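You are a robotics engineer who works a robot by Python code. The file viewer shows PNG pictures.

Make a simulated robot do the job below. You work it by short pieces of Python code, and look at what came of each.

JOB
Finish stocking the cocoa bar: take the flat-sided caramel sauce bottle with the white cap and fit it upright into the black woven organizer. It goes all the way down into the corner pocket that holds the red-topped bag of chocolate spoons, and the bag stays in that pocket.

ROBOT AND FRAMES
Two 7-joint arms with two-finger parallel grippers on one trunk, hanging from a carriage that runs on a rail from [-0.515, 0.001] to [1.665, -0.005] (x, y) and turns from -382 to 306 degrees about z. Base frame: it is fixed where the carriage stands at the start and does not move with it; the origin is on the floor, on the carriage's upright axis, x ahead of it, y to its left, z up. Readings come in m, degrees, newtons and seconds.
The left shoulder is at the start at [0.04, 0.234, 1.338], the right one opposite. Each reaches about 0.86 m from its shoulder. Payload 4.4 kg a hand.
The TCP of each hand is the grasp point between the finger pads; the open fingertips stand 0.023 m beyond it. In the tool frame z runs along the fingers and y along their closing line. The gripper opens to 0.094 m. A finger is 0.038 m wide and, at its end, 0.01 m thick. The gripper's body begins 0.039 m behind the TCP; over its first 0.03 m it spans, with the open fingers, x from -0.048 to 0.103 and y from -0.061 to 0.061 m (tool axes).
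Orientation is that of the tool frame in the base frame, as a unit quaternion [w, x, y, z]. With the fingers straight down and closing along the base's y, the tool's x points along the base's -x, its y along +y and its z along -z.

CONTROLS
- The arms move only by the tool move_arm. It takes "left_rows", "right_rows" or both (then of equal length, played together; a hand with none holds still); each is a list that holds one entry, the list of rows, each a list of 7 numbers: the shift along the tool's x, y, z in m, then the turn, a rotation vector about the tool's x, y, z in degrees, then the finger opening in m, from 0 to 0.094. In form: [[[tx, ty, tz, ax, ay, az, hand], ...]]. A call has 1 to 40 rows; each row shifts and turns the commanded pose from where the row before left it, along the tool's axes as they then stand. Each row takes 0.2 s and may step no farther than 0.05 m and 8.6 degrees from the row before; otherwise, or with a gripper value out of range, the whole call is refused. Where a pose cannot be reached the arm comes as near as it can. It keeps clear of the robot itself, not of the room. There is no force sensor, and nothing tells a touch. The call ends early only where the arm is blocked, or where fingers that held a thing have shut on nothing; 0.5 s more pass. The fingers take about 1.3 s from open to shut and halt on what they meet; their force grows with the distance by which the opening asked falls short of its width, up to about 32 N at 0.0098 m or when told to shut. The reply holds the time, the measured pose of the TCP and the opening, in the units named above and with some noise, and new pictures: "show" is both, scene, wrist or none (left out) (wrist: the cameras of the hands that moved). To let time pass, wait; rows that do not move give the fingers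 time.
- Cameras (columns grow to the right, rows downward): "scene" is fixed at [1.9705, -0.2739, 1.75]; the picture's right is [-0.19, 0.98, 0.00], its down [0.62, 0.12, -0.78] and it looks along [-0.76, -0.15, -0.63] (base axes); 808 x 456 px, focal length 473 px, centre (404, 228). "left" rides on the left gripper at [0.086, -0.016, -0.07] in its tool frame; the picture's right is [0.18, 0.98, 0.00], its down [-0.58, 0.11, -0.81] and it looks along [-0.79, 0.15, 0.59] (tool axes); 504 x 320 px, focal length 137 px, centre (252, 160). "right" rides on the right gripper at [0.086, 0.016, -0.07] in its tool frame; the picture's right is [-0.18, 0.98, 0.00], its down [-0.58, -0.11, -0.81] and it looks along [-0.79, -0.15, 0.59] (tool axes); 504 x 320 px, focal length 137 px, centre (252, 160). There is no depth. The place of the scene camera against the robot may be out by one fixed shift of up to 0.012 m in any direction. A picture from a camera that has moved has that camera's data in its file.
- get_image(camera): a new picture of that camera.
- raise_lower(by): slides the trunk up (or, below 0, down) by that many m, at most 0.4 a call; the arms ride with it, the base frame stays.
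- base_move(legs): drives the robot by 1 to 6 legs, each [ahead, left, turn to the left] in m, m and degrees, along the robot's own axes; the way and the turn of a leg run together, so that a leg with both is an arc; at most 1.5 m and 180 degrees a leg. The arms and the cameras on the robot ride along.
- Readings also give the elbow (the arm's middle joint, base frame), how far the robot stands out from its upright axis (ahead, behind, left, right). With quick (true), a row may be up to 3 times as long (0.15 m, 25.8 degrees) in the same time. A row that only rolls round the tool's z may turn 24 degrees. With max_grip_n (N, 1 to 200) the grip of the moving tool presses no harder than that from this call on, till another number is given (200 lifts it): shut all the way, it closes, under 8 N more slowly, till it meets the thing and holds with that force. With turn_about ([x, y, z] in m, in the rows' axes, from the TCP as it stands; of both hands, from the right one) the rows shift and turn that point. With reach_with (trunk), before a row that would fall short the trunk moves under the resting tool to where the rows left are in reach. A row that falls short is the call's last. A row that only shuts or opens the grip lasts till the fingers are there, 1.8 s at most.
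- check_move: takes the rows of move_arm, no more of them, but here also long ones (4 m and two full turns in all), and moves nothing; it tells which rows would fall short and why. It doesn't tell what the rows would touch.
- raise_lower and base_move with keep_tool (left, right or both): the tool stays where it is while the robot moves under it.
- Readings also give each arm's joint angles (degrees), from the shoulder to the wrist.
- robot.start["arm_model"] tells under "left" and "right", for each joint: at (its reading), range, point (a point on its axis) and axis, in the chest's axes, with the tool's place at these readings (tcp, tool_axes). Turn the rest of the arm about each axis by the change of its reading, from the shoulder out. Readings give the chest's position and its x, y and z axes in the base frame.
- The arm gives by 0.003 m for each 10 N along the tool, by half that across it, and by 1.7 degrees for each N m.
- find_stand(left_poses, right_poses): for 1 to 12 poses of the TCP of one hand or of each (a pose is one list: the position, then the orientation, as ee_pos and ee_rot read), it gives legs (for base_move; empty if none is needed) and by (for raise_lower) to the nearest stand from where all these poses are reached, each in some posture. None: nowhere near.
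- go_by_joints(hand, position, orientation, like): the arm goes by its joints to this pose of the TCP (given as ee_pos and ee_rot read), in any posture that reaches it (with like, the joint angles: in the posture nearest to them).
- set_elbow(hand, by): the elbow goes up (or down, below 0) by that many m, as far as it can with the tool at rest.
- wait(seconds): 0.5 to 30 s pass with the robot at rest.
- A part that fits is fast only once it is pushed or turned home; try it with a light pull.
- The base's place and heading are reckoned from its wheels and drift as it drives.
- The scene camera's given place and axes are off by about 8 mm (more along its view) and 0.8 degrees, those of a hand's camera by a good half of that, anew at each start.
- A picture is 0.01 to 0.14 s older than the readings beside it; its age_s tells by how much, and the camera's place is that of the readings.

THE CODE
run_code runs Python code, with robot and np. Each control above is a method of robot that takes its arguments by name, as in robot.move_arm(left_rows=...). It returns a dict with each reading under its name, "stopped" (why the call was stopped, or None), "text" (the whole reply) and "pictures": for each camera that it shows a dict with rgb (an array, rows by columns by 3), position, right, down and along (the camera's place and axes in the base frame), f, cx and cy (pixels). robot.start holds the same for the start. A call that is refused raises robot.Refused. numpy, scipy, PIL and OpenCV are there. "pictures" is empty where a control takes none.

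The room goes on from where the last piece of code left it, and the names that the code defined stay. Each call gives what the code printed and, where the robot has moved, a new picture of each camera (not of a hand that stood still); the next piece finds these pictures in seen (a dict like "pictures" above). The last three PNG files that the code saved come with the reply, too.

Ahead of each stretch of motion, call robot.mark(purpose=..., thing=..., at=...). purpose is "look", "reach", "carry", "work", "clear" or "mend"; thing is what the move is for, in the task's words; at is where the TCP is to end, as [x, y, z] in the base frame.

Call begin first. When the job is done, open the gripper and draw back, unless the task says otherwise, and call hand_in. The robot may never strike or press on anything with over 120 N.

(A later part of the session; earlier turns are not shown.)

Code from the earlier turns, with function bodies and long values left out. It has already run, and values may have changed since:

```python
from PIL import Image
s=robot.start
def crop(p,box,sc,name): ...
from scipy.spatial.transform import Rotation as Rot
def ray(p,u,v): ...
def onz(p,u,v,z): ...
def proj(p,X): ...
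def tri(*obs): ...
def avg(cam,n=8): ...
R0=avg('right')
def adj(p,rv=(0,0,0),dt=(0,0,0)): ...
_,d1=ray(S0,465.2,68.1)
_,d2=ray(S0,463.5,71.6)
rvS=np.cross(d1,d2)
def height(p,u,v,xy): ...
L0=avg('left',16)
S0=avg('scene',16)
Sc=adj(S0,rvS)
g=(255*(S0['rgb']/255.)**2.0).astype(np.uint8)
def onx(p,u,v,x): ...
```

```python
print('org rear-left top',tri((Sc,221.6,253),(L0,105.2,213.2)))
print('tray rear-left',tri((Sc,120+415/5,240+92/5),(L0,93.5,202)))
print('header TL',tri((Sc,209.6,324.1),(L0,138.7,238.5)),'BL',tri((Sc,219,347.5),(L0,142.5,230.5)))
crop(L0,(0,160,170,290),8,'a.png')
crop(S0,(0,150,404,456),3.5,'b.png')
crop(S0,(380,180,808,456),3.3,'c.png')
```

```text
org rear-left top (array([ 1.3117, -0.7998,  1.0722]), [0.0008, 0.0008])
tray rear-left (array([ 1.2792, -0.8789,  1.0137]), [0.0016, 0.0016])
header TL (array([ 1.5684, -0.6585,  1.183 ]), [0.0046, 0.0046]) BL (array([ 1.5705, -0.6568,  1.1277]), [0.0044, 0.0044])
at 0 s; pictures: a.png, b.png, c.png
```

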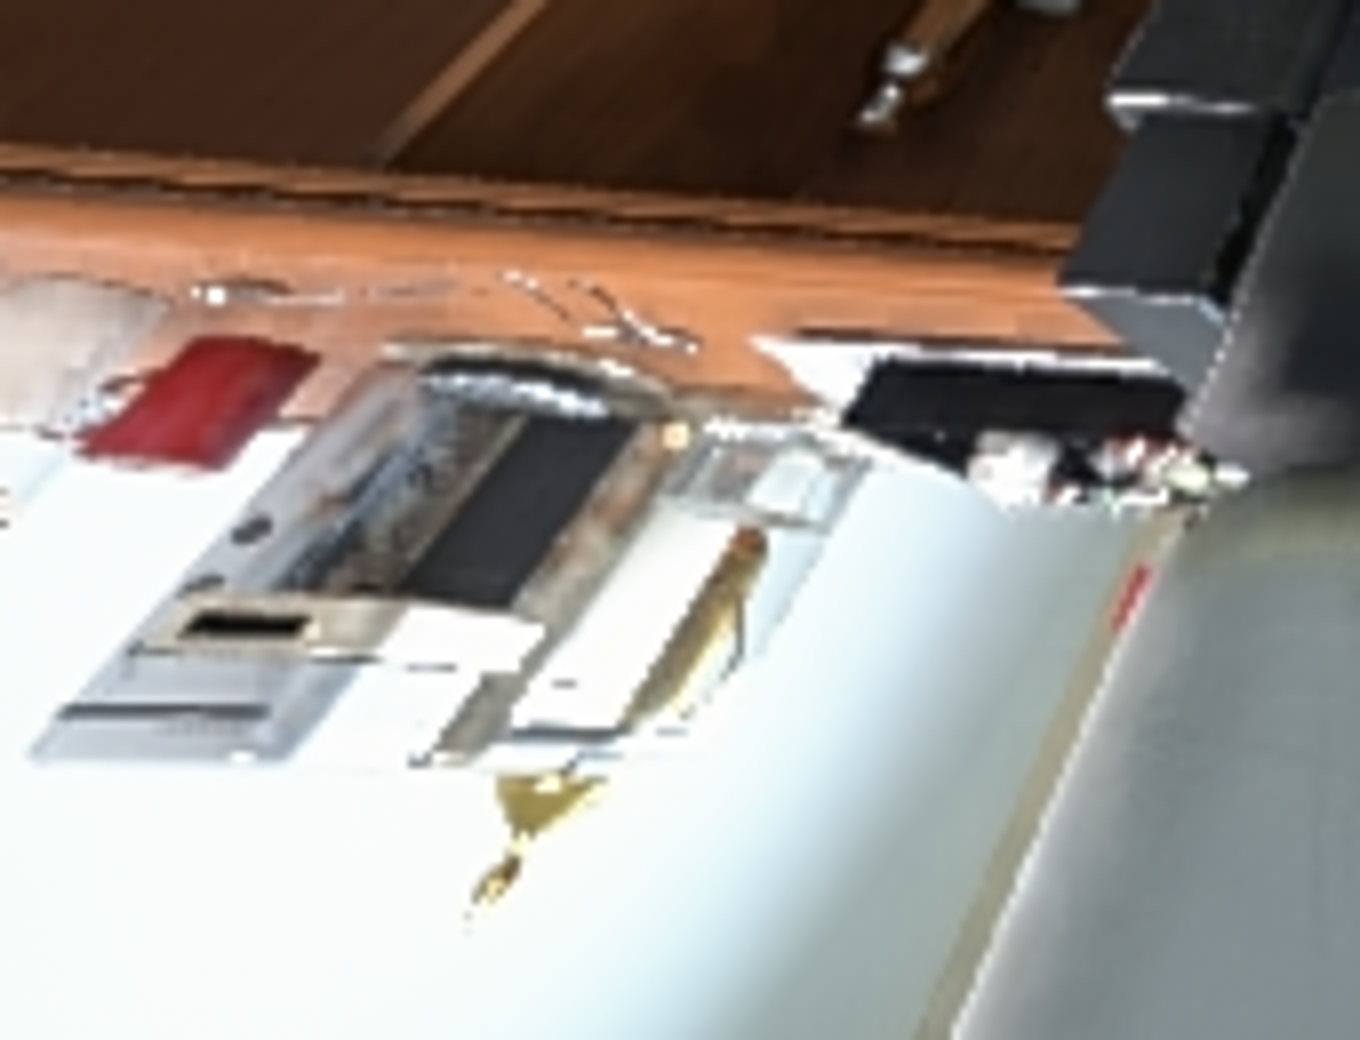

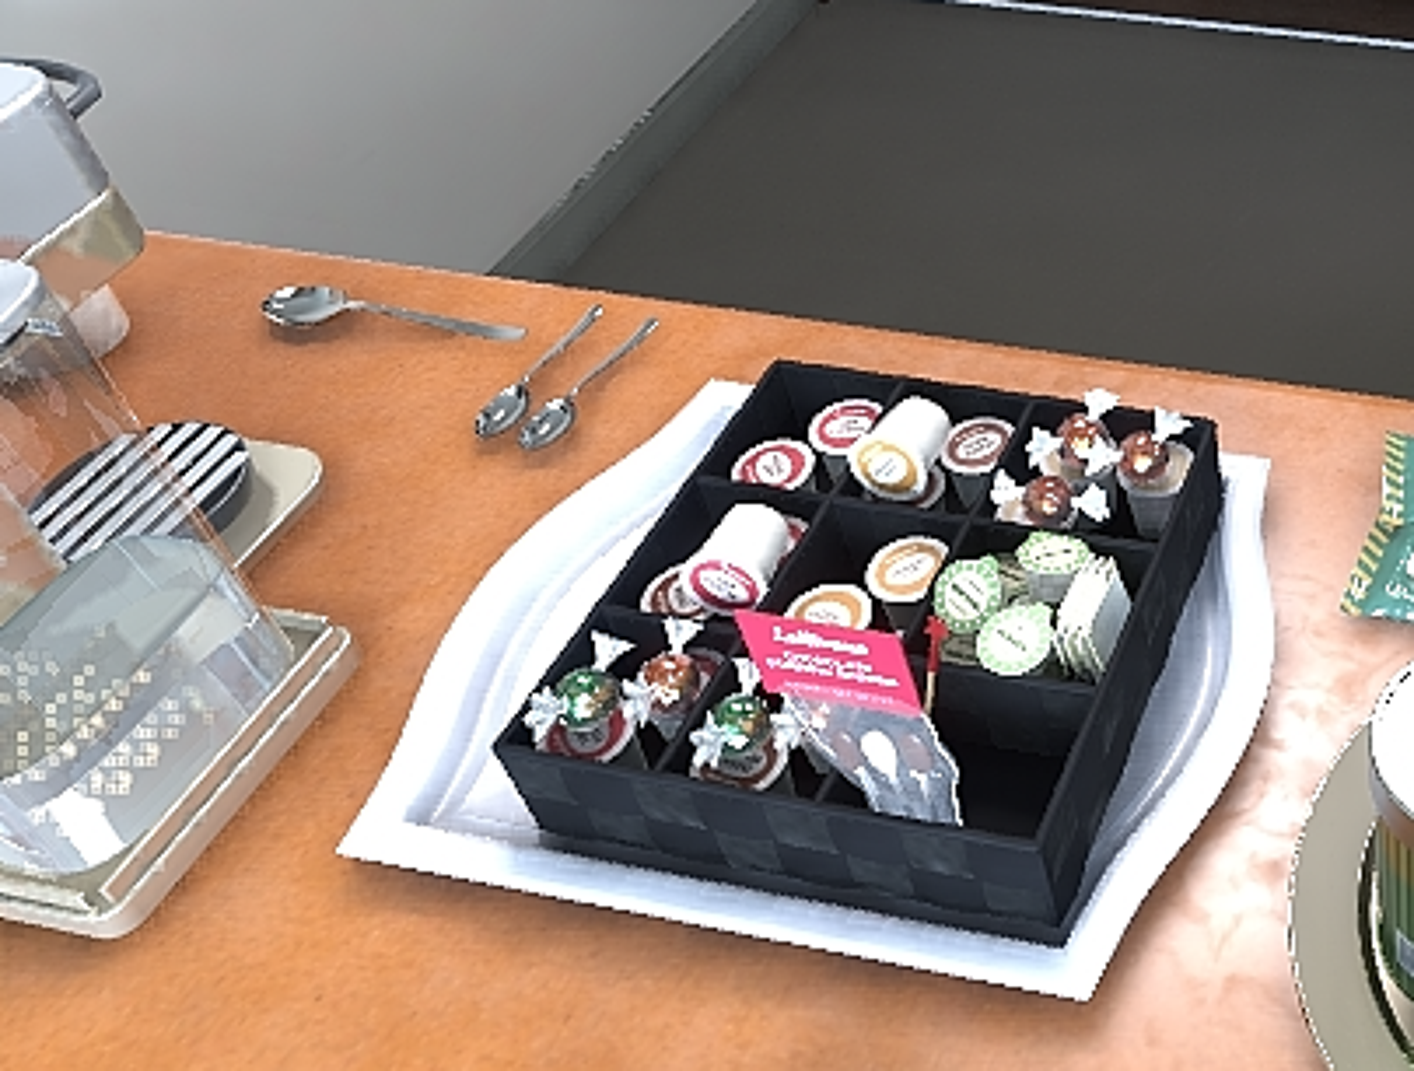

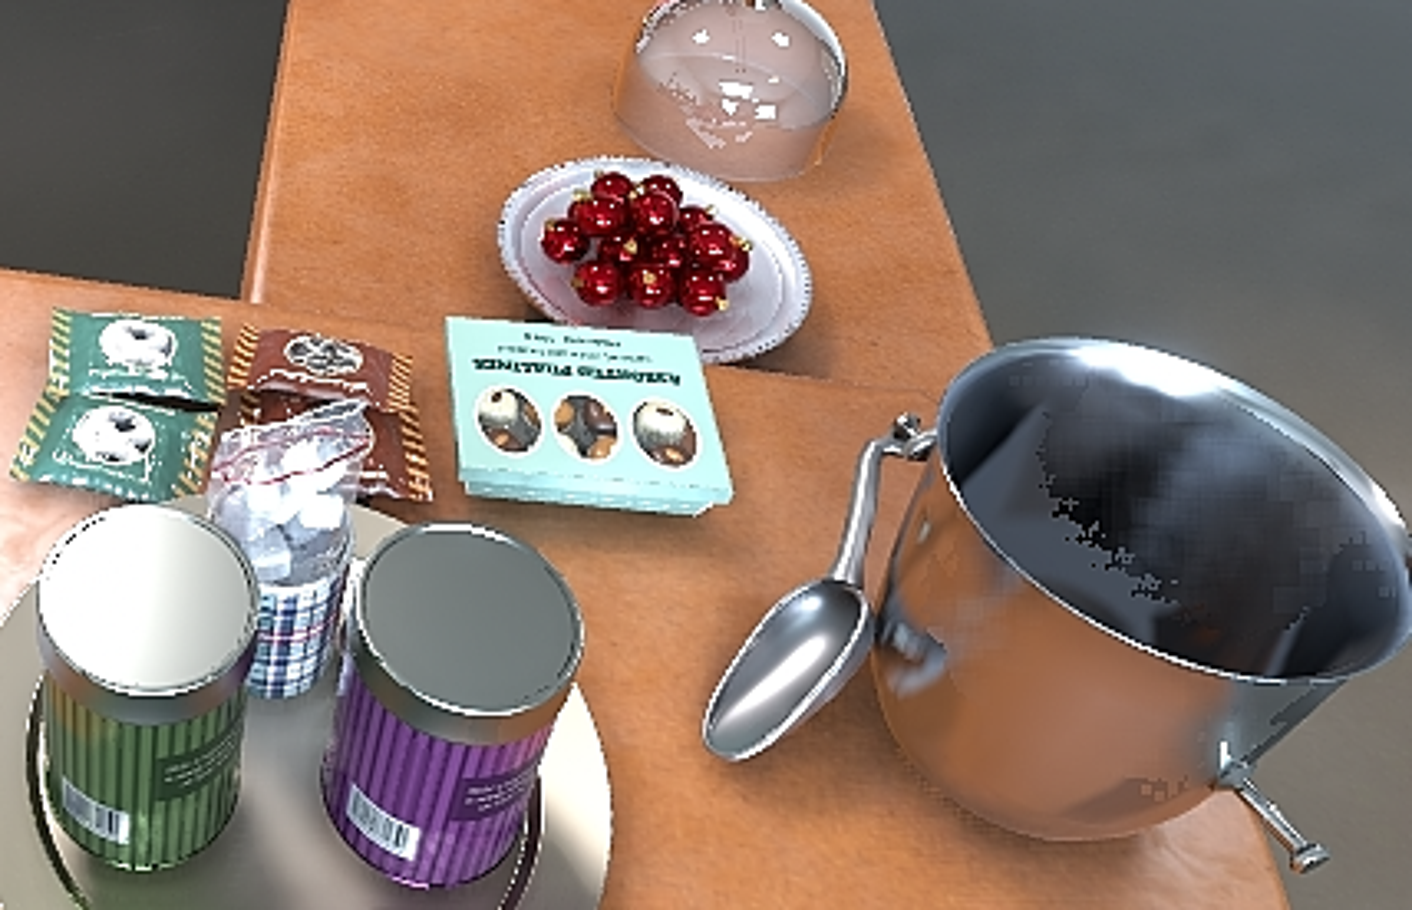

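```python
from scipy.spatial.transform import Slerp
from scipy.special import comb
def q2R(q): return Rot.from_quat([q[1],q[2],q[3],q[0]])
def R2q(R): x,y,z,w=R.as_quat(); return [w,x,y,z]
DOWN=Rot.from_matrix(np.diag([-1.,1,-1]))
def ori(yaw,tilt): return Rot.from_euler('z',yaw,degrees=True)*Rot.from_euler('y',-tilt,degrees=True)*DOWN
def path(p0,Ra,ctrl,Rb,n,g0,g1=None):
    g1=g0 if g1 is None else g1
    P=np.array([p0]+list(ctrl),float);m=len(P)-1
    tt=np.linspace(0,1,400)
    B=sum(comb(m,i)*((1-tt)**(m-i)*tt**i)[:,None]*P[i] for i in range(m+1))
    L=np.r_[0,np.cumsum(np.linalg.norm(np.diff(B,axis=0),axis=1))];L=L/L[-1] if L[-1]>1e-9 else tt
    sl=Slerp([0,1],Rot.concatenate([Ra,Rb]))
    rows=[];p=P[0];R=Ra
    for k in range(1,n+1):
        e=0.5-0.5*np.cos(np.pi*k/n)
        pn=np.array([np.interp(e,L,B[:,j]) for j in range(3)]);Rn=sl(min(e,1))
        rows.append([float(a) for a in np.r_[R.inv().apply(pn-p),(R.inv()*Rn).as_rotvec(degrees=True),g0+(g1-g0)*e]])
        p,R=pn,Rn
    return rows
def cur(r): return np.array(r['right_ee_pos']),q2R(r['right_ee_rot'])
p,R=cur(s)
Rg=ori(15,12);print(Rg.as_matrix().round(3))
pre=np.array([0.612,-0.269,1.158])
rows=path(p,R,[[0.47,-0.315,1.18],pre],Rg,12,0.094)
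c=robot.check_move(right_rows=[rows+path(pre,Rg,[[0.655,-0.259,1.095]],Rg,4,0.094)]);print(c['text'])
print(robot.find_stand(right_poses=[[1.53,-0.562,1.145]+R2q(ori(0,12)),[1.53,-0.562,1.32]+R2q(ori(0,12))])['text'])
```

```text
[[-0.945 -0.259  0.201]
 [-0.253  0.966  0.054]
 [-0.208  0.    -0.978]]
every row is in reach
legs: [[1.05, -0.0029, 0.0]]
by: 0.0
at 0 s; pictures: scene
```

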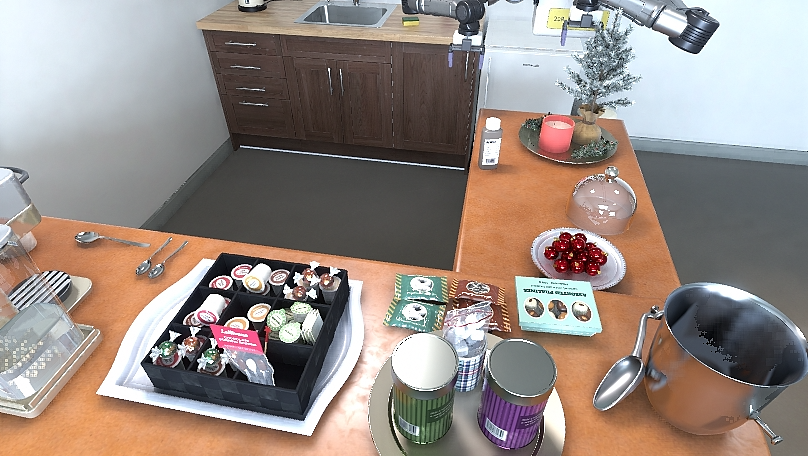

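```python
robot.mark(purpose='reach',thing='caramel sauce bottle',at=[0.648,-0.259,1.098])
r=robot.move_arm(right_rows=[rows]);print(r['text'])
pc,Rc=pre.copy(),Rg
r1=r;S1=avg('scene');R1=avg('right')
crop(S1,(430,20,560,180),6,'a.png')
crop(R1,(130,0,370,200),6,'b.png')
```

```text
t: 2.8
left_ee_pos: [0.3103, -0.011, 1.2513]
left_ee_rot: [-0.001, 0.0, 1.0, 0.0]
left_grip_width: 0.0937
left_joint angles: [85.6, 12.3, -72.0, 126.6, -83.2, 106.3, -65.4]
left_elbow: [0.4115, 0.2833, 1.3179]
right_ee_pos: [0.6132, -0.2688, 1.1598]
right_ee_rot: [0.105, -0.128, 0.986, 0.014]
right_grip_width: 0.0939
right_joint angles: [66.9, 41.1, -57.0, 89.6, -113.3, 95.5, -155.0]
right_elbow: [0.3229, -0.4599, 1.234]
right joints allow a turn about the tool's z of: [340.0, -20.0]
trunk travel left (down, up): [-0.475, 0.295]
robot x, y, heading: [-0.0001, -0.005, -0.1]
stands out: [0.653, 0.094, 0.362, 0.544]
chest position: [-0.0008, -0.0006, 1.337]
chest axes: [[1.0, 0.0, 0.0], [0.0, 1.0, 0.0], [0.0, 0.0, 1.0]]
at 3 s; pictures: scene, right, a.png, b.png
```

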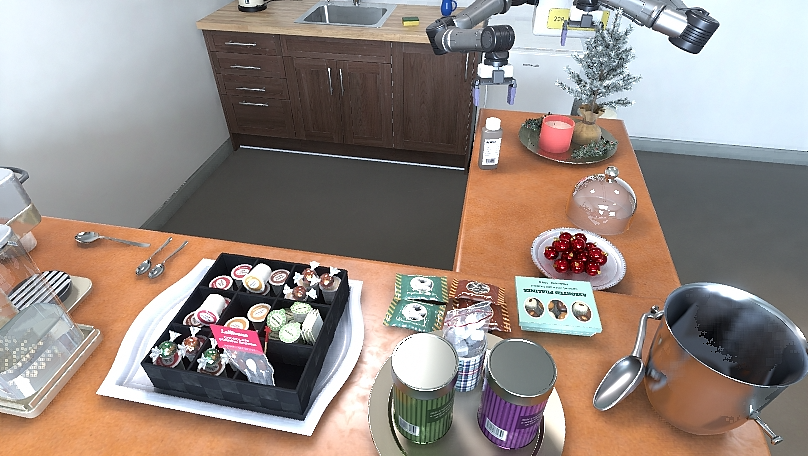

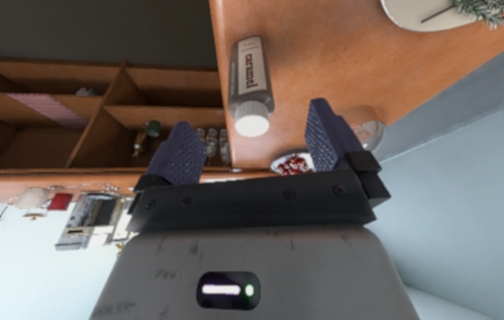

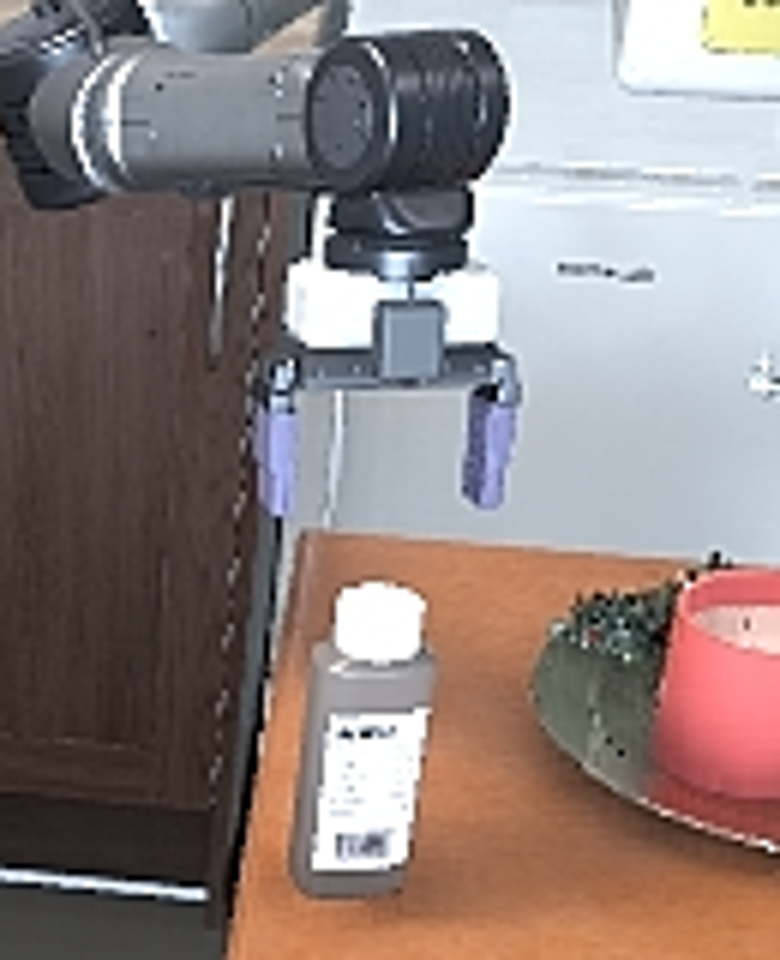

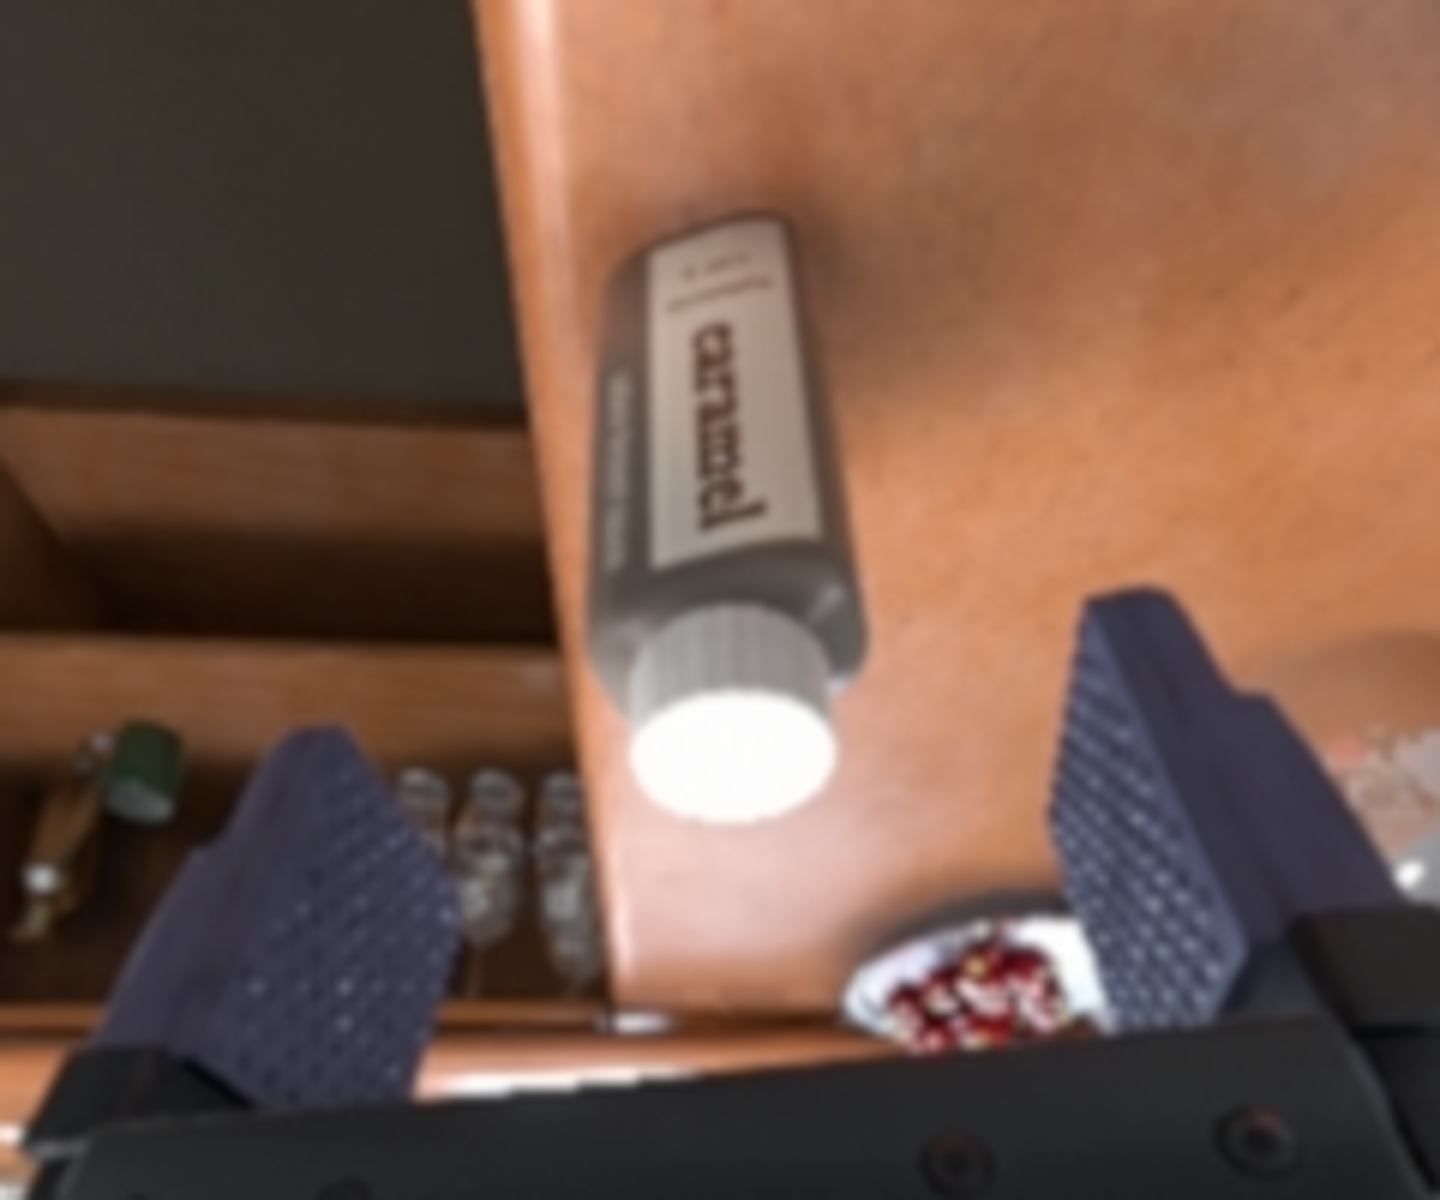

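```python
p,R=cur(r1)
for sg in (-1,1): print('tip pred',proj(Sc,p+R.apply([-0.006,sg*0.052,0.023])))
print('tip seen',430+280/6,20+515/6,430+490/6,20+507/6)
print('cap top',tri((Sc,465+400/14,105+213/14),(R1,130+733/6,759/6)))
f=lambda a,b:(130+a/6,b/6)
for z in [1.10,1.105]:
    P=np.array([onz(R1,*f(a,b),z) for a,b in [(630,757),(836,752),(735,690),(730,822)]]);print(z,P.round(4),np.linalg.norm(P[0]-P[1]),np.linalg.norm(P[2]-P[3]))
for z in [0.94,0.945]:
    P=np.array([onz(R1,*f(a,b),z) for a,b in [(608,285),(625,260),(650,244),(715,220),(770,211),(790,222)]]);print(z,P.round(4))
P=np.array([onz(R1,*f(a,b),1.055) for a,b in [(652,570),(735,545),(820,538)]]);print(P.round(4),np.degrees(np.arctan2(-(P[2]-P[0])[0],(P[2]-P[0])[1])))
from PIL import ImageDraw
def overlay(p,box,sc,name,lines,gamma=1):
    im=Image.fromarray((255*(p['rgb']/255.)**gamma).astype(np.uint8)).crop(box);im=im.resize((int(im.width*sc),int(im.height*sc)),Image.BICUBIC)
    d=ImageDraw.Draw(im)
    for L,col in lines:
        uv=(proj(p,np.array(L))-box[:2])*sc
        d.line([tuple(a) for a in uv],fill=col,width=1)
    im.save(name)
def ring(c,z,a,b,yaw,n=2):
    t=np.linspace(0,2*np.pi,73);x=b*np.sign(np.cos(t))*abs(np.cos(t))**(2/n);y=a*np.sign(np.sin(t))*abs(np.sin(t))**(2/n)
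    return Rot.from_euler('z',yaw,degrees=True).apply(np.c_[x,y,0*t])+[c[0],c[1],z]
X,_=tri((Sc,465+400/14,105+213/14),(R1,130+733/6,759/6))
def bottle(X,yaw,a=0.031,b=0.021,H=0.162): return [(ring(X,X[2],.0205,.0205,0),'red'),(ring(X,X[2]-.024,.0205,.0205,0),'red'),(ring(X,X[2]-.042,a,b,yaw,3.5),'lime'),(ring(X,X[2]-H,a,b,yaw,3.5),'lime')]
overlay(R1,(210,20,300,150),9,'a.png',bottle(X,15))
overlay(Sc,(465,105,520,180),14,'b.png',bottle(X,15))
overlay(R0,(280,145,330,185),18,'c.png',bottle(X,15))
```

```text
tip pred [476.01689738 106.81090932]
tip pred [510.52266056 105.72815396]
tip seen 476.6666666666667 105.83333333333333 511.6666666666667 104.5
cap top (array([ 0.6468, -0.2615,  1.1051]), [0.0012, 0.0012])
1.1 [[ 0.6532 -0.2836  1.1   ]
 [ 0.6503 -0.2405  1.1   ]
 [ 0.6328 -0.2633  1.1   ]
 [ 0.6767 -0.2609  1.1   ]] 0.04320423221748494 0.04393358917158597
1.105 [[ 0.6468 -0.2833  1.105 ]
 [ 0.6441 -0.2422  1.105 ]
 [ 0.6274 -0.2639  1.105 ]
 [ 0.6693 -0.2617  1.105 ]] 0.041242187157653744 0.041938421634275067
0.94 [[ 0.6474 -0.2915  0.94  ]
 [ 0.6412 -0.2865  0.94  ]
 [ 0.6371 -0.2796  0.94  ]
 [ 0.6308 -0.2623  0.94  ]
 [ 0.628  -0.2478  0.94  ]
 [ 0.63   -0.2422  0.94  ]]
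0.945 [[ 0.6449 -0.2913  0.945 ]
 [ 0.6388 -0.2863  0.945 ]
 [ 0.6348 -0.2796  0.945 ]
 [ 0.6286 -0.2625  0.945 ]
 [ 0.6259 -0.2484  0.945 ]
 [ 0.6279 -0.2428  0.945 ]]
[[ 0.6448 -0.279   1.055 ]
 [ 0.6376 -0.261   1.055 ]
 [ 0.635  -0.2428  1.055 ]] 15.089653284046893
at 3 s; pictures: a.png, b.png, c.png
```

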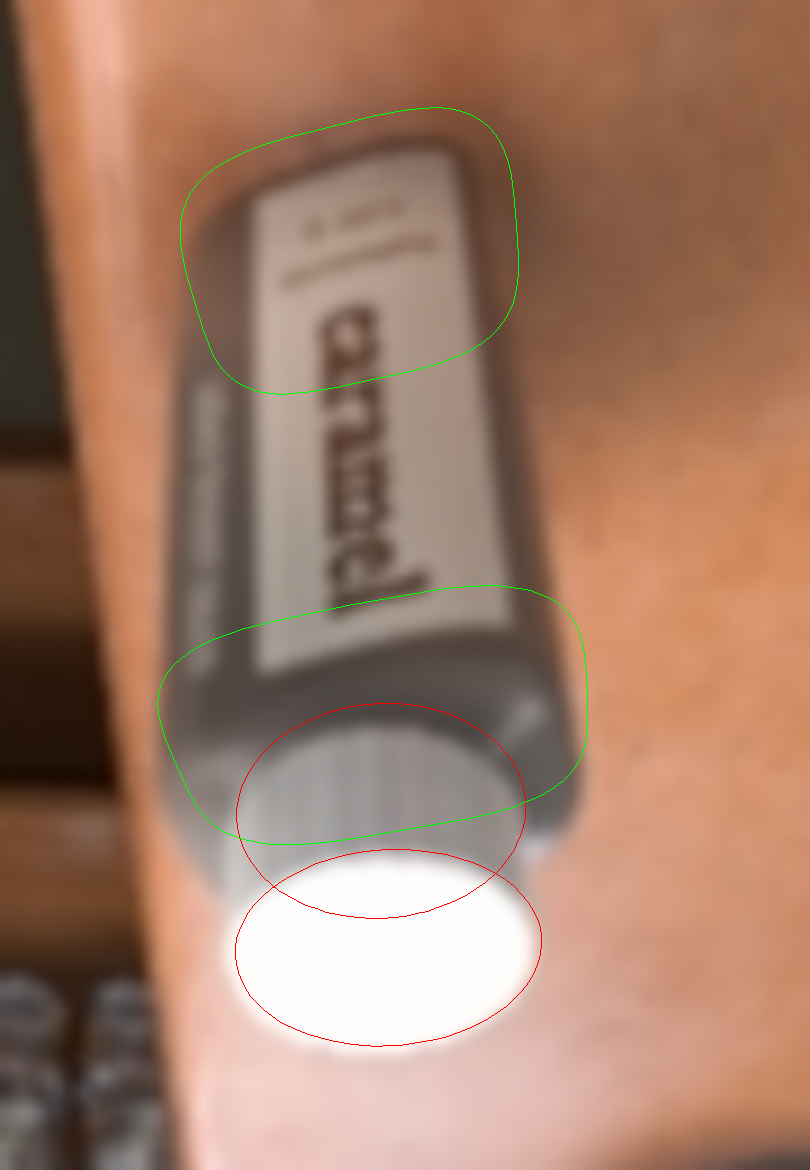

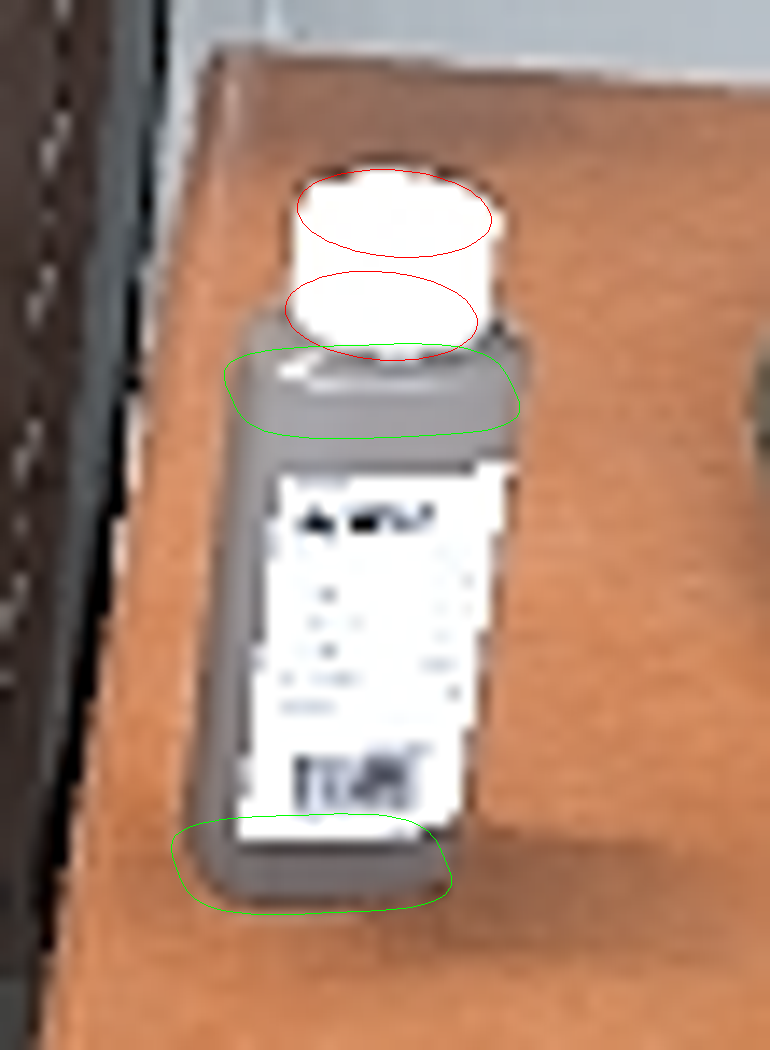

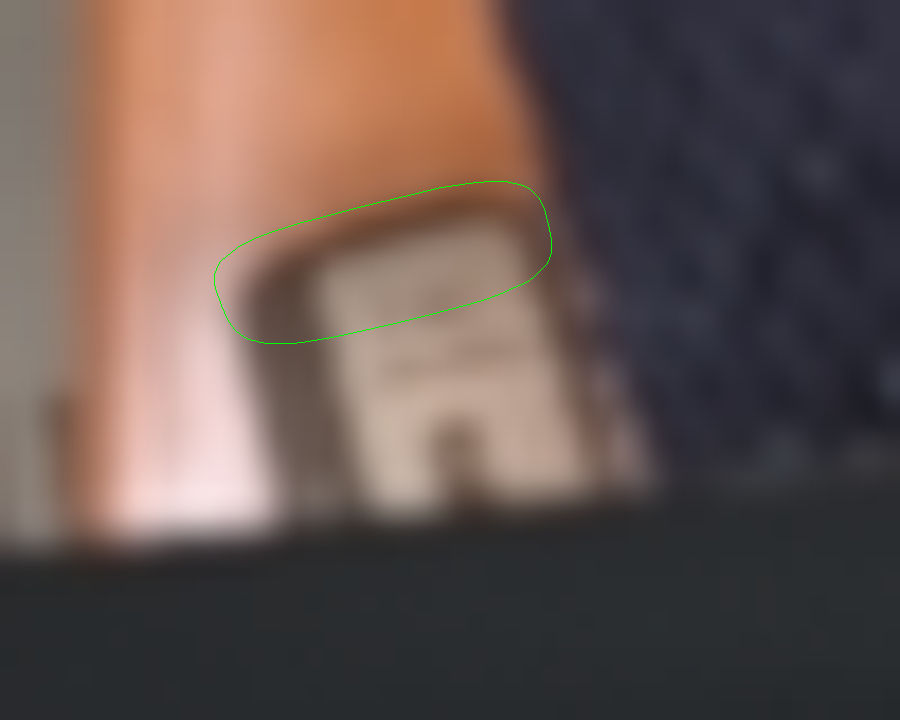

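```python
g=np.array([0.6458,-0.2629,1.1015])
robot.mark(purpose='reach',thing='caramel sauce bottle',at=g.tolist())
p,R=cur(r1)
rows=path(p,Rg,[[0.638,-0.264,1.135],g],Rg,5,0.094,0.07)+[[0,0,0,0,0,0,0.0]]
r=robot.move_arm(right_rows=[rows]);print(r['text'])
r2=r;S2=avg('scene');R2=avg('right')
crop(S2,(440,60,550,180),8,'a.png')
overlay(R2,(130,0,370,220),5,'b.png',bottle(np.array([0.647,-0.2625,1.105]),15,0.030,0.019))
```

```text
t: 5.4
left_ee_pos: [0.3105, -0.0111, 1.2513]
left_ee_rot: [-0.001, 0.0, 1.0, 0.0]
left_grip_width: 0.0937
left_joint angles: [85.6, 12.3, -72.0, 126.6, -83.2, 106.3, -65.4]
left_elbow: [0.4115, 0.2833, 1.3179]
right_ee_pos: [0.6449, -0.2622, 1.1024]
right_ee_rot: [0.103, -0.131, 0.986, 0.015]
right_grip_width: 0.0418
right_joint angles: [64.9, 36.6, -59.8, 79.4, -116.5, 88.5, -159.9]
right_elbow: [0.3323, -0.439, 1.2176]
right joints allow a turn about the tool's z of: [360.0, -10.0]
trunk travel left (down, up): [-0.475, 0.295]
robot x, y, heading: [-0.0001, -0.005, -0.1]
stands out: [0.686, 0.094, 0.362, 0.519]
chest position: [-0.0007, -0.0007, 1.337]
chest axes: [[1.0, 0.0, 0.0001], [0.0, 1.0, -0.0001], [-0.0001, 0.0001, 1.0]]
at 5 s; pictures: scene, right, a.png, b.png
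```

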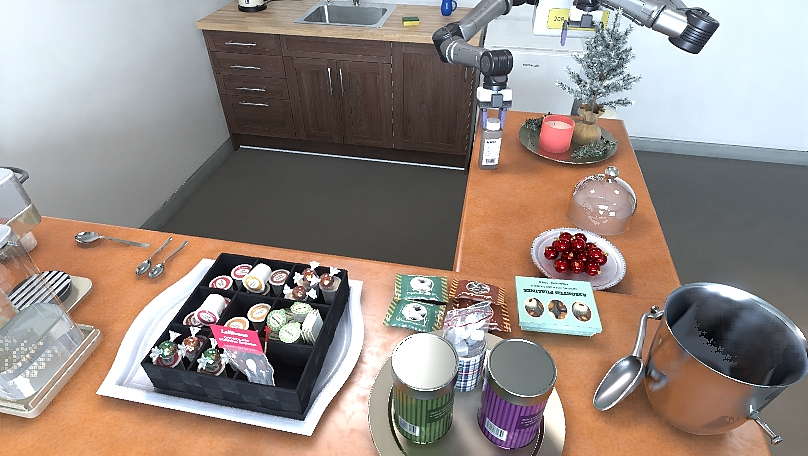

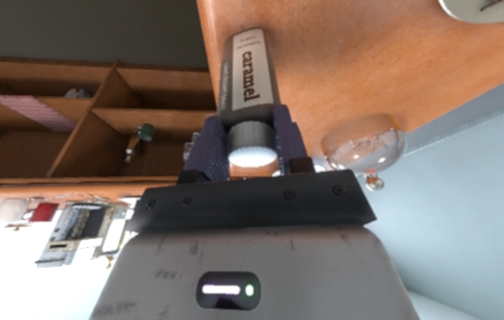

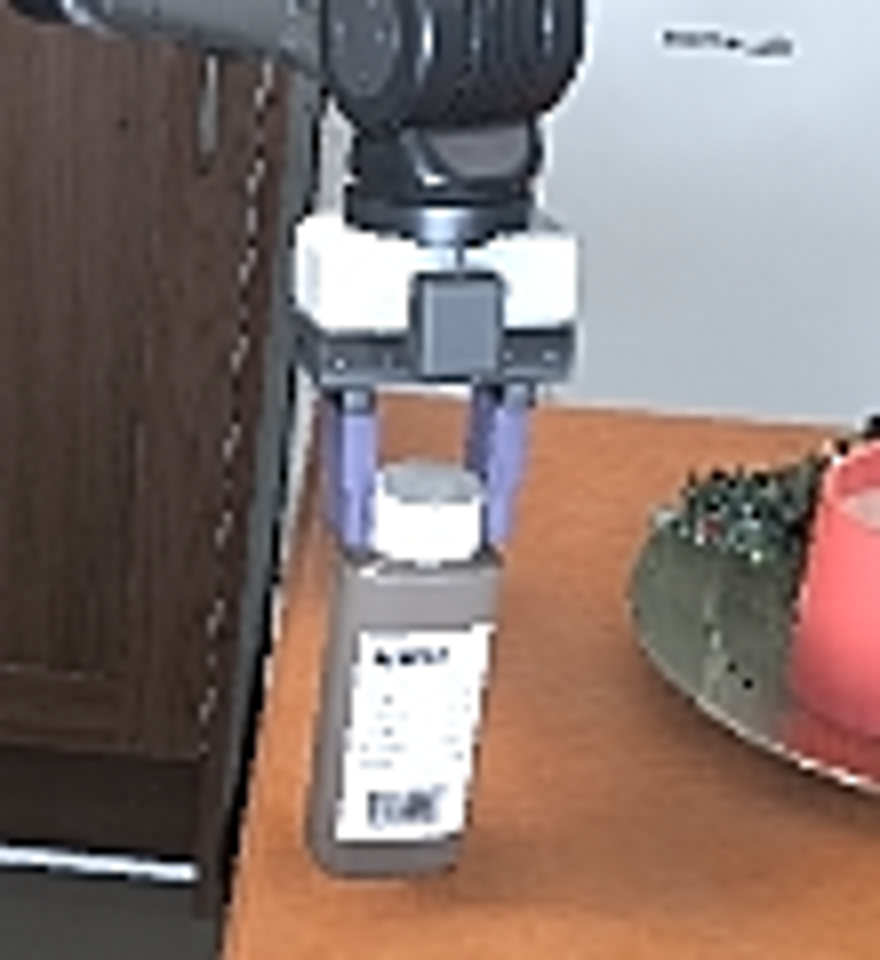

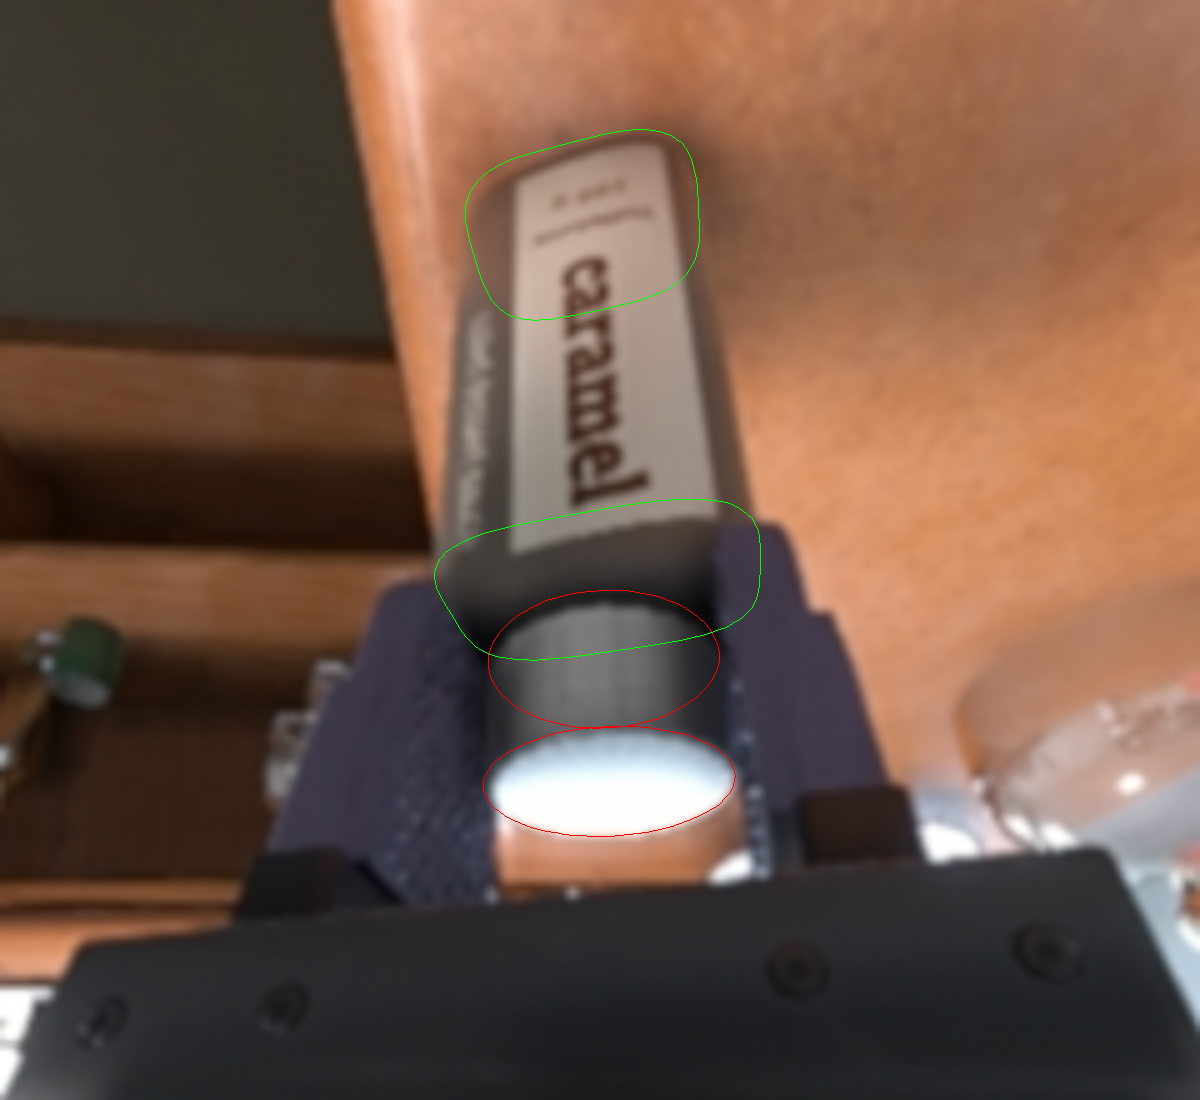

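```python
p2,Rq2=cur(r2)
capT=Rq2.inv().apply(np.array([0.647,-0.2622,1.105])-p2);RbT=Rq2.inv()*Rot.from_euler('z',15.5,degrees=True)
robot.mark(purpose='carry',thing='caramel sauce bottle',at=[1.45,-0.435,1.37])
r=robot.raise_lower(by=0.27);print(r['text'])
if r['stopped'] is None and r['right_grip_width']>0.035:
    p,R=cur(r)
    Rp=ori(0,12)
    rows=path(p,R,[[0.40,-0.43,p[2]]],Rp,11,0.0)
    c=robot.check_move(right_rows=[rows]);print(c['text'])
    if 'every row' in c['text']:
        r=robot.move_arm(right_rows=[rows]);print(r['text'])
r3=r;S3=avg('scene');R3=avg('right');L3=avg('left')
crop(np.hstack([R2['rgb'][0:200,180:330],R3['rgb'][0:200,180:330]]),(0,0,300,200),5,'a.png')
crop(L3,(150,20,380,220),5,'b.png')
```

```text
t: 9.3
left_ee_pos: [0.3105, -0.0114, 1.521]
left_ee_rot: [-0.001, 0.0, 1.0, 0.0]
left_grip_width: 0.0937
left_joint angles: [85.7, 12.3, -71.9, 126.6, -83.0, 106.3, -65.3]
left_elbow: [0.4105, 0.2837, 1.5884]
right_ee_pos: [0.6449, -0.262, 1.3706]
right_ee_rot: [0.103, -0.131, 0.986, 0.014]
right_grip_width: 0.0419
right_joint angles: [64.3, 36.4, -58.9, 79.5, -117.2, 89.0, -160.1]
right_elbow: [0.3326, -0.4337, 1.4843]
trunk travel left (down, up): [-0.745, 0.025]
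robot x, y, heading: [-0.0001, -0.005, -0.1]
stands out: [0.685, 0.094, 0.362, 0.518]
chest position: [-0.0005, 0.0011, 1.608]
chest axes: [[1.0, 0.0, -0.0001], [0.0, 1.0, 0.0], [0.0001, 0.0, 1.0]]
every row is in reach
t: 12.0
left_ee_pos: [0.3105, -0.0112, 1.5211]
left_ee_rot: [-0.001, 0.0, 1.0, 0.0]
left_grip_width: 0.0937
left_joint angles: [85.7, 12.3, -71.9, 126.6, -83.0, 106.3, -65.3]
left_elbow: [0.4105, 0.2837, 1.5884]
right_ee_pos: [0.398, -0.4295, 1.3697]
right_ee_rot: [0.106, -0.001, 0.994, -0.001]
right_grip_width: 0.0419
right_joint angles: [41.6, 84.8, -53.2, 123.8, -107.4, 73.4, -140.2]
right_elbow: [0.0923, -0.6046, 1.5751]
right joints allow a turn about the tool's z of: [310.0, -30.0]
trunk travel left (down, up): [-0.745, 0.025]
robot x, y, heading: [-0.0001, -0.005, -0.1]
stands out: [0.478, 0.094, 0.362, 0.678]
chest position: [-0.0004, 0.0011, 1.608]
chest axes: [[1.0, 0.0, -0.0001], [0.0, 1.0, 0.0001], [0.0001, -0.0001, 1.0]]
at 12 s; pictures: scene, right, left, a.png, b.png
```

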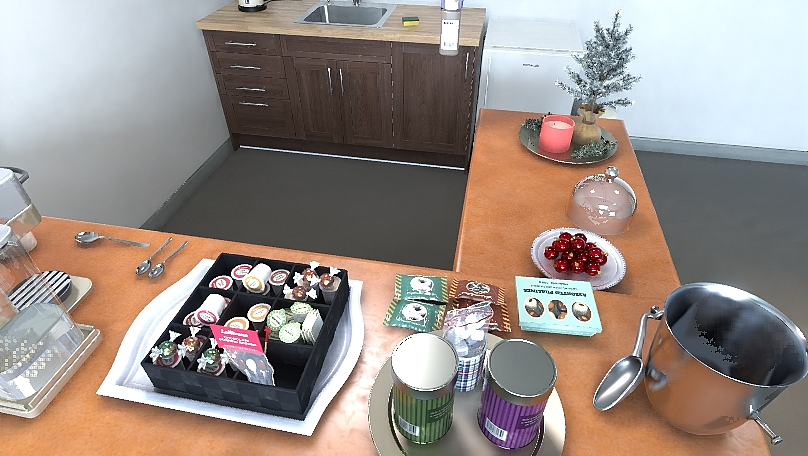

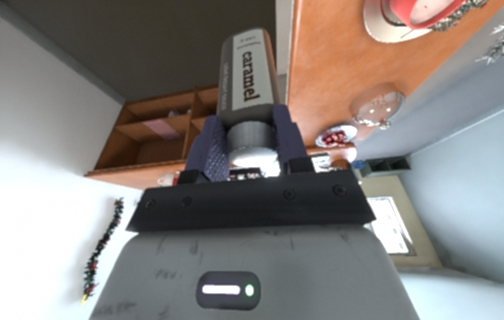

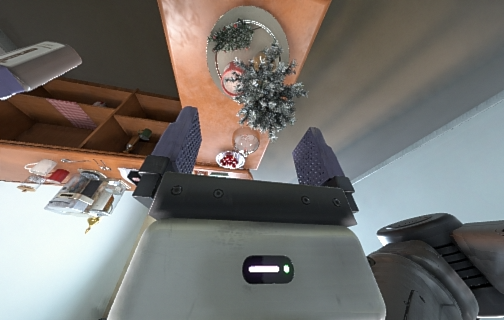

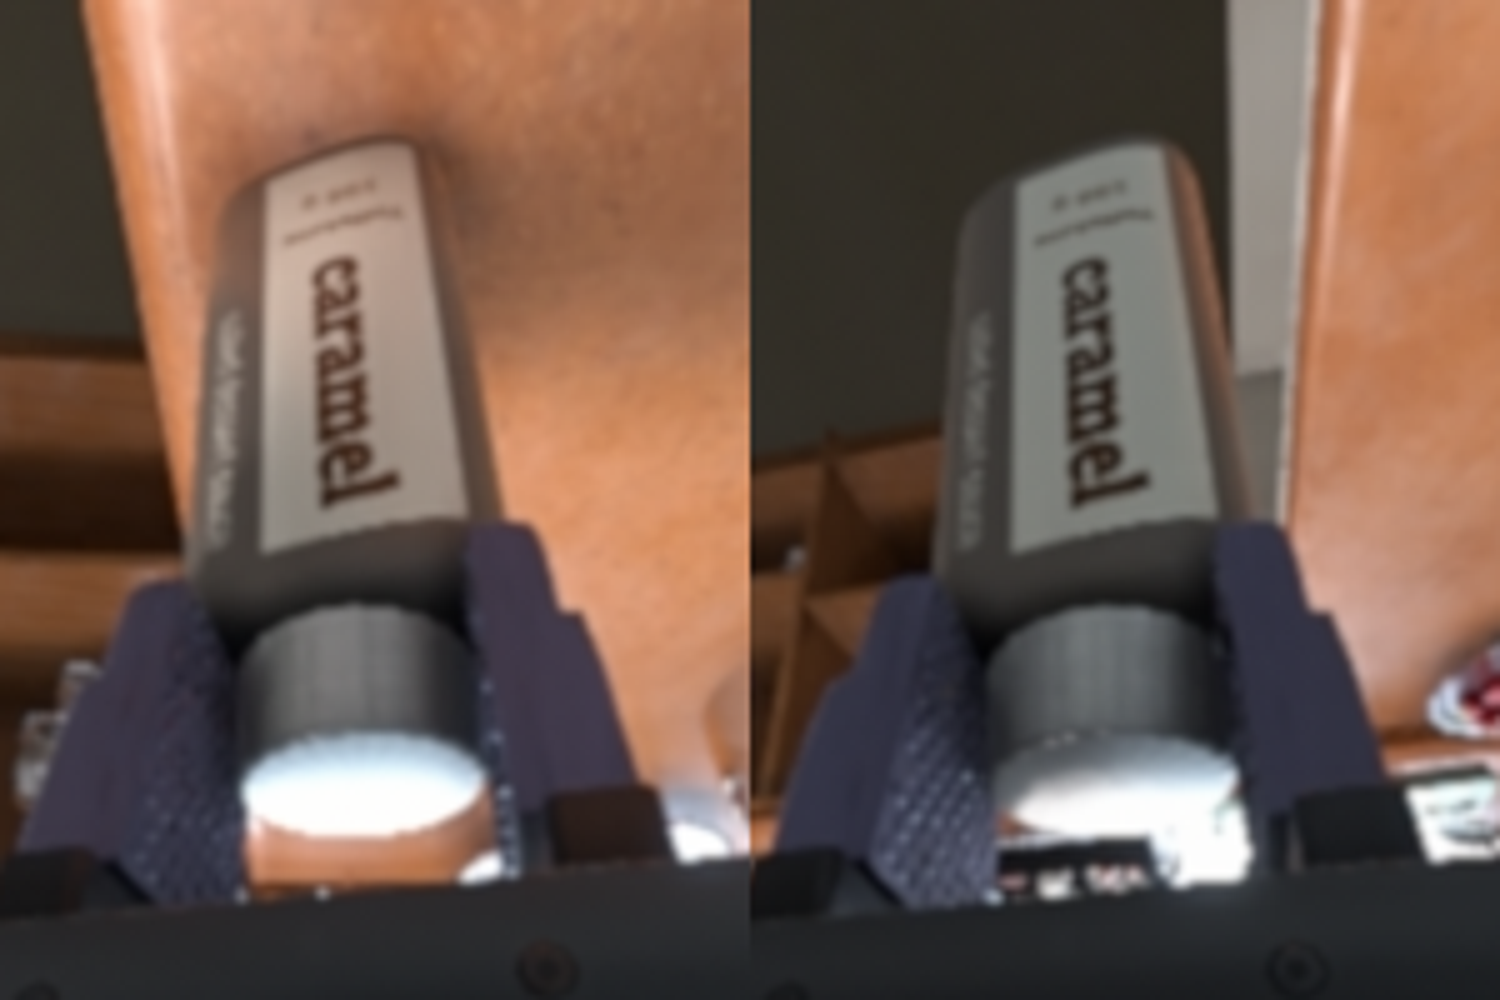

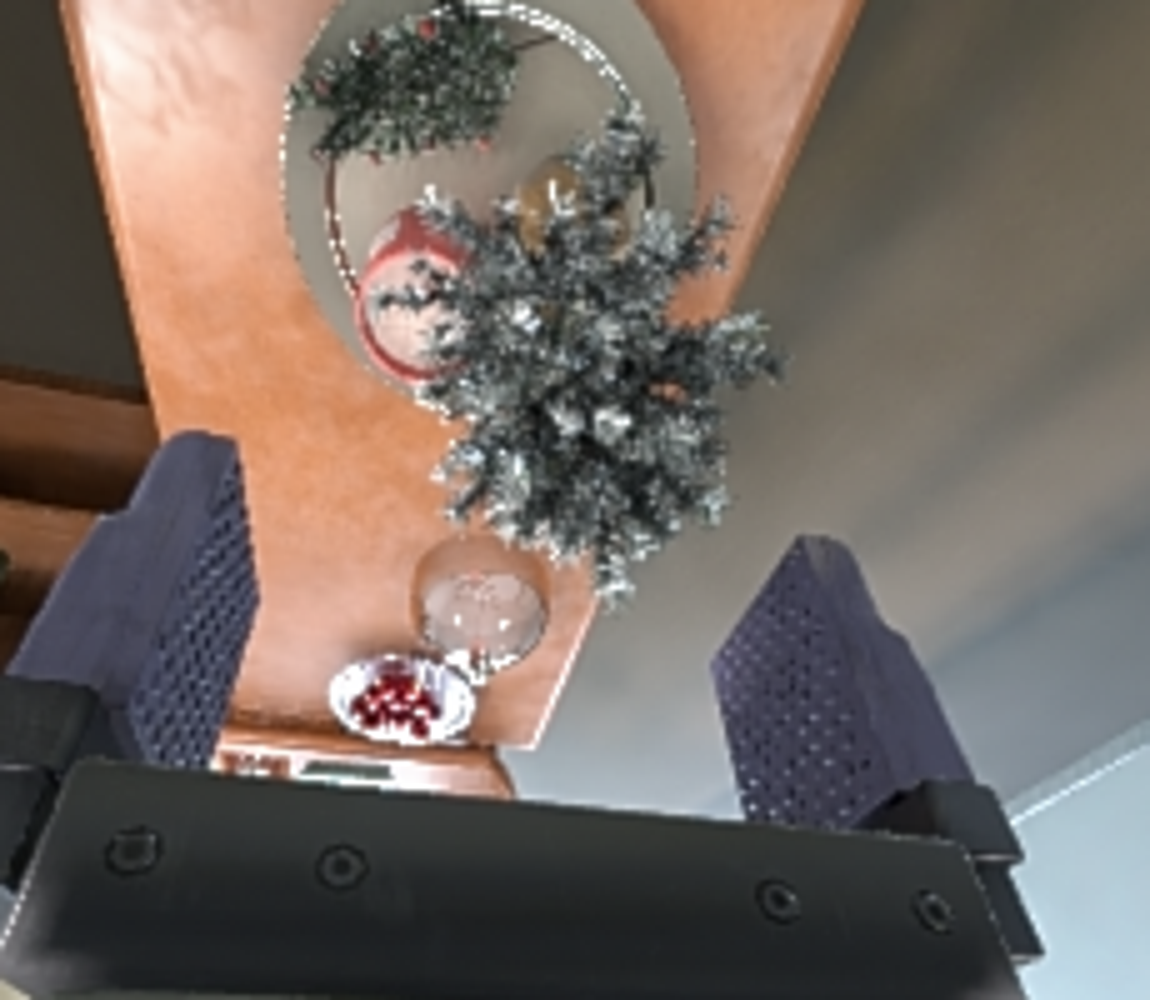

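```python
T,e=tri((adj(S3,rvS),618.5,10),(L3,273,139));print('tree top',T,e)
if T[2]<1.40:
    robot.mark(purpose='carry',thing='caramel sauce bottle',at=[1.458,-0.433,1.37])
    r=robot.base_move(legs=[[1.06,0,0]]);print(r['text'])
    r4=r;S4=avg('scene');R4=avg('right',16);L4=avg('left',16)
    overlay(R4,(100,0,300,150),7,'a.png',[],0.6)
    overlay(L4,(0,0,200,150),7,'b.png',[],0.7)
```

```text
tree top [0.4284 0.0564 1.3743] [0.0025, 0.0025]
t: 40.9
left_ee_pos: [1.367, -0.0125, 1.5216]
left_ee_rot: [0.0, -0.004, 1.0, 0.0]
left_grip_width: 0.0937
left_joint angles: [85.7, 12.3, -71.9, 126.6, -83.0, 106.3, -65.4]
left_elbow: [1.4672, 0.2868, 1.5857]
right_ee_pos: [1.4588, -0.4301, 1.3718]
right_ee_rot: [0.106, -0.004, 0.994, 0.0]
right_grip_width: 0.0419
right_joint angles: [41.6, 84.7, -53.2, 123.7, -107.5, 73.4, -140.2]
right_elbow: [1.1522, -0.6084, 1.5768]
trunk travel left (down, up): [-0.744, 0.026]
robot x, y, heading: [1.0578, -0.0002, 0.4]
stands out: [0.478, 0.094, 0.362, 0.678]
chest position: [1.0567, -0.0029, 1.608]
chest axes: [[1.0, 0.0073, 0.0], [-0.0073, 1.0, -0.0001], [0.0, 0.0001, 1.0]]
at 41 s; pictures: scene, right, left, a.png, b.png
```

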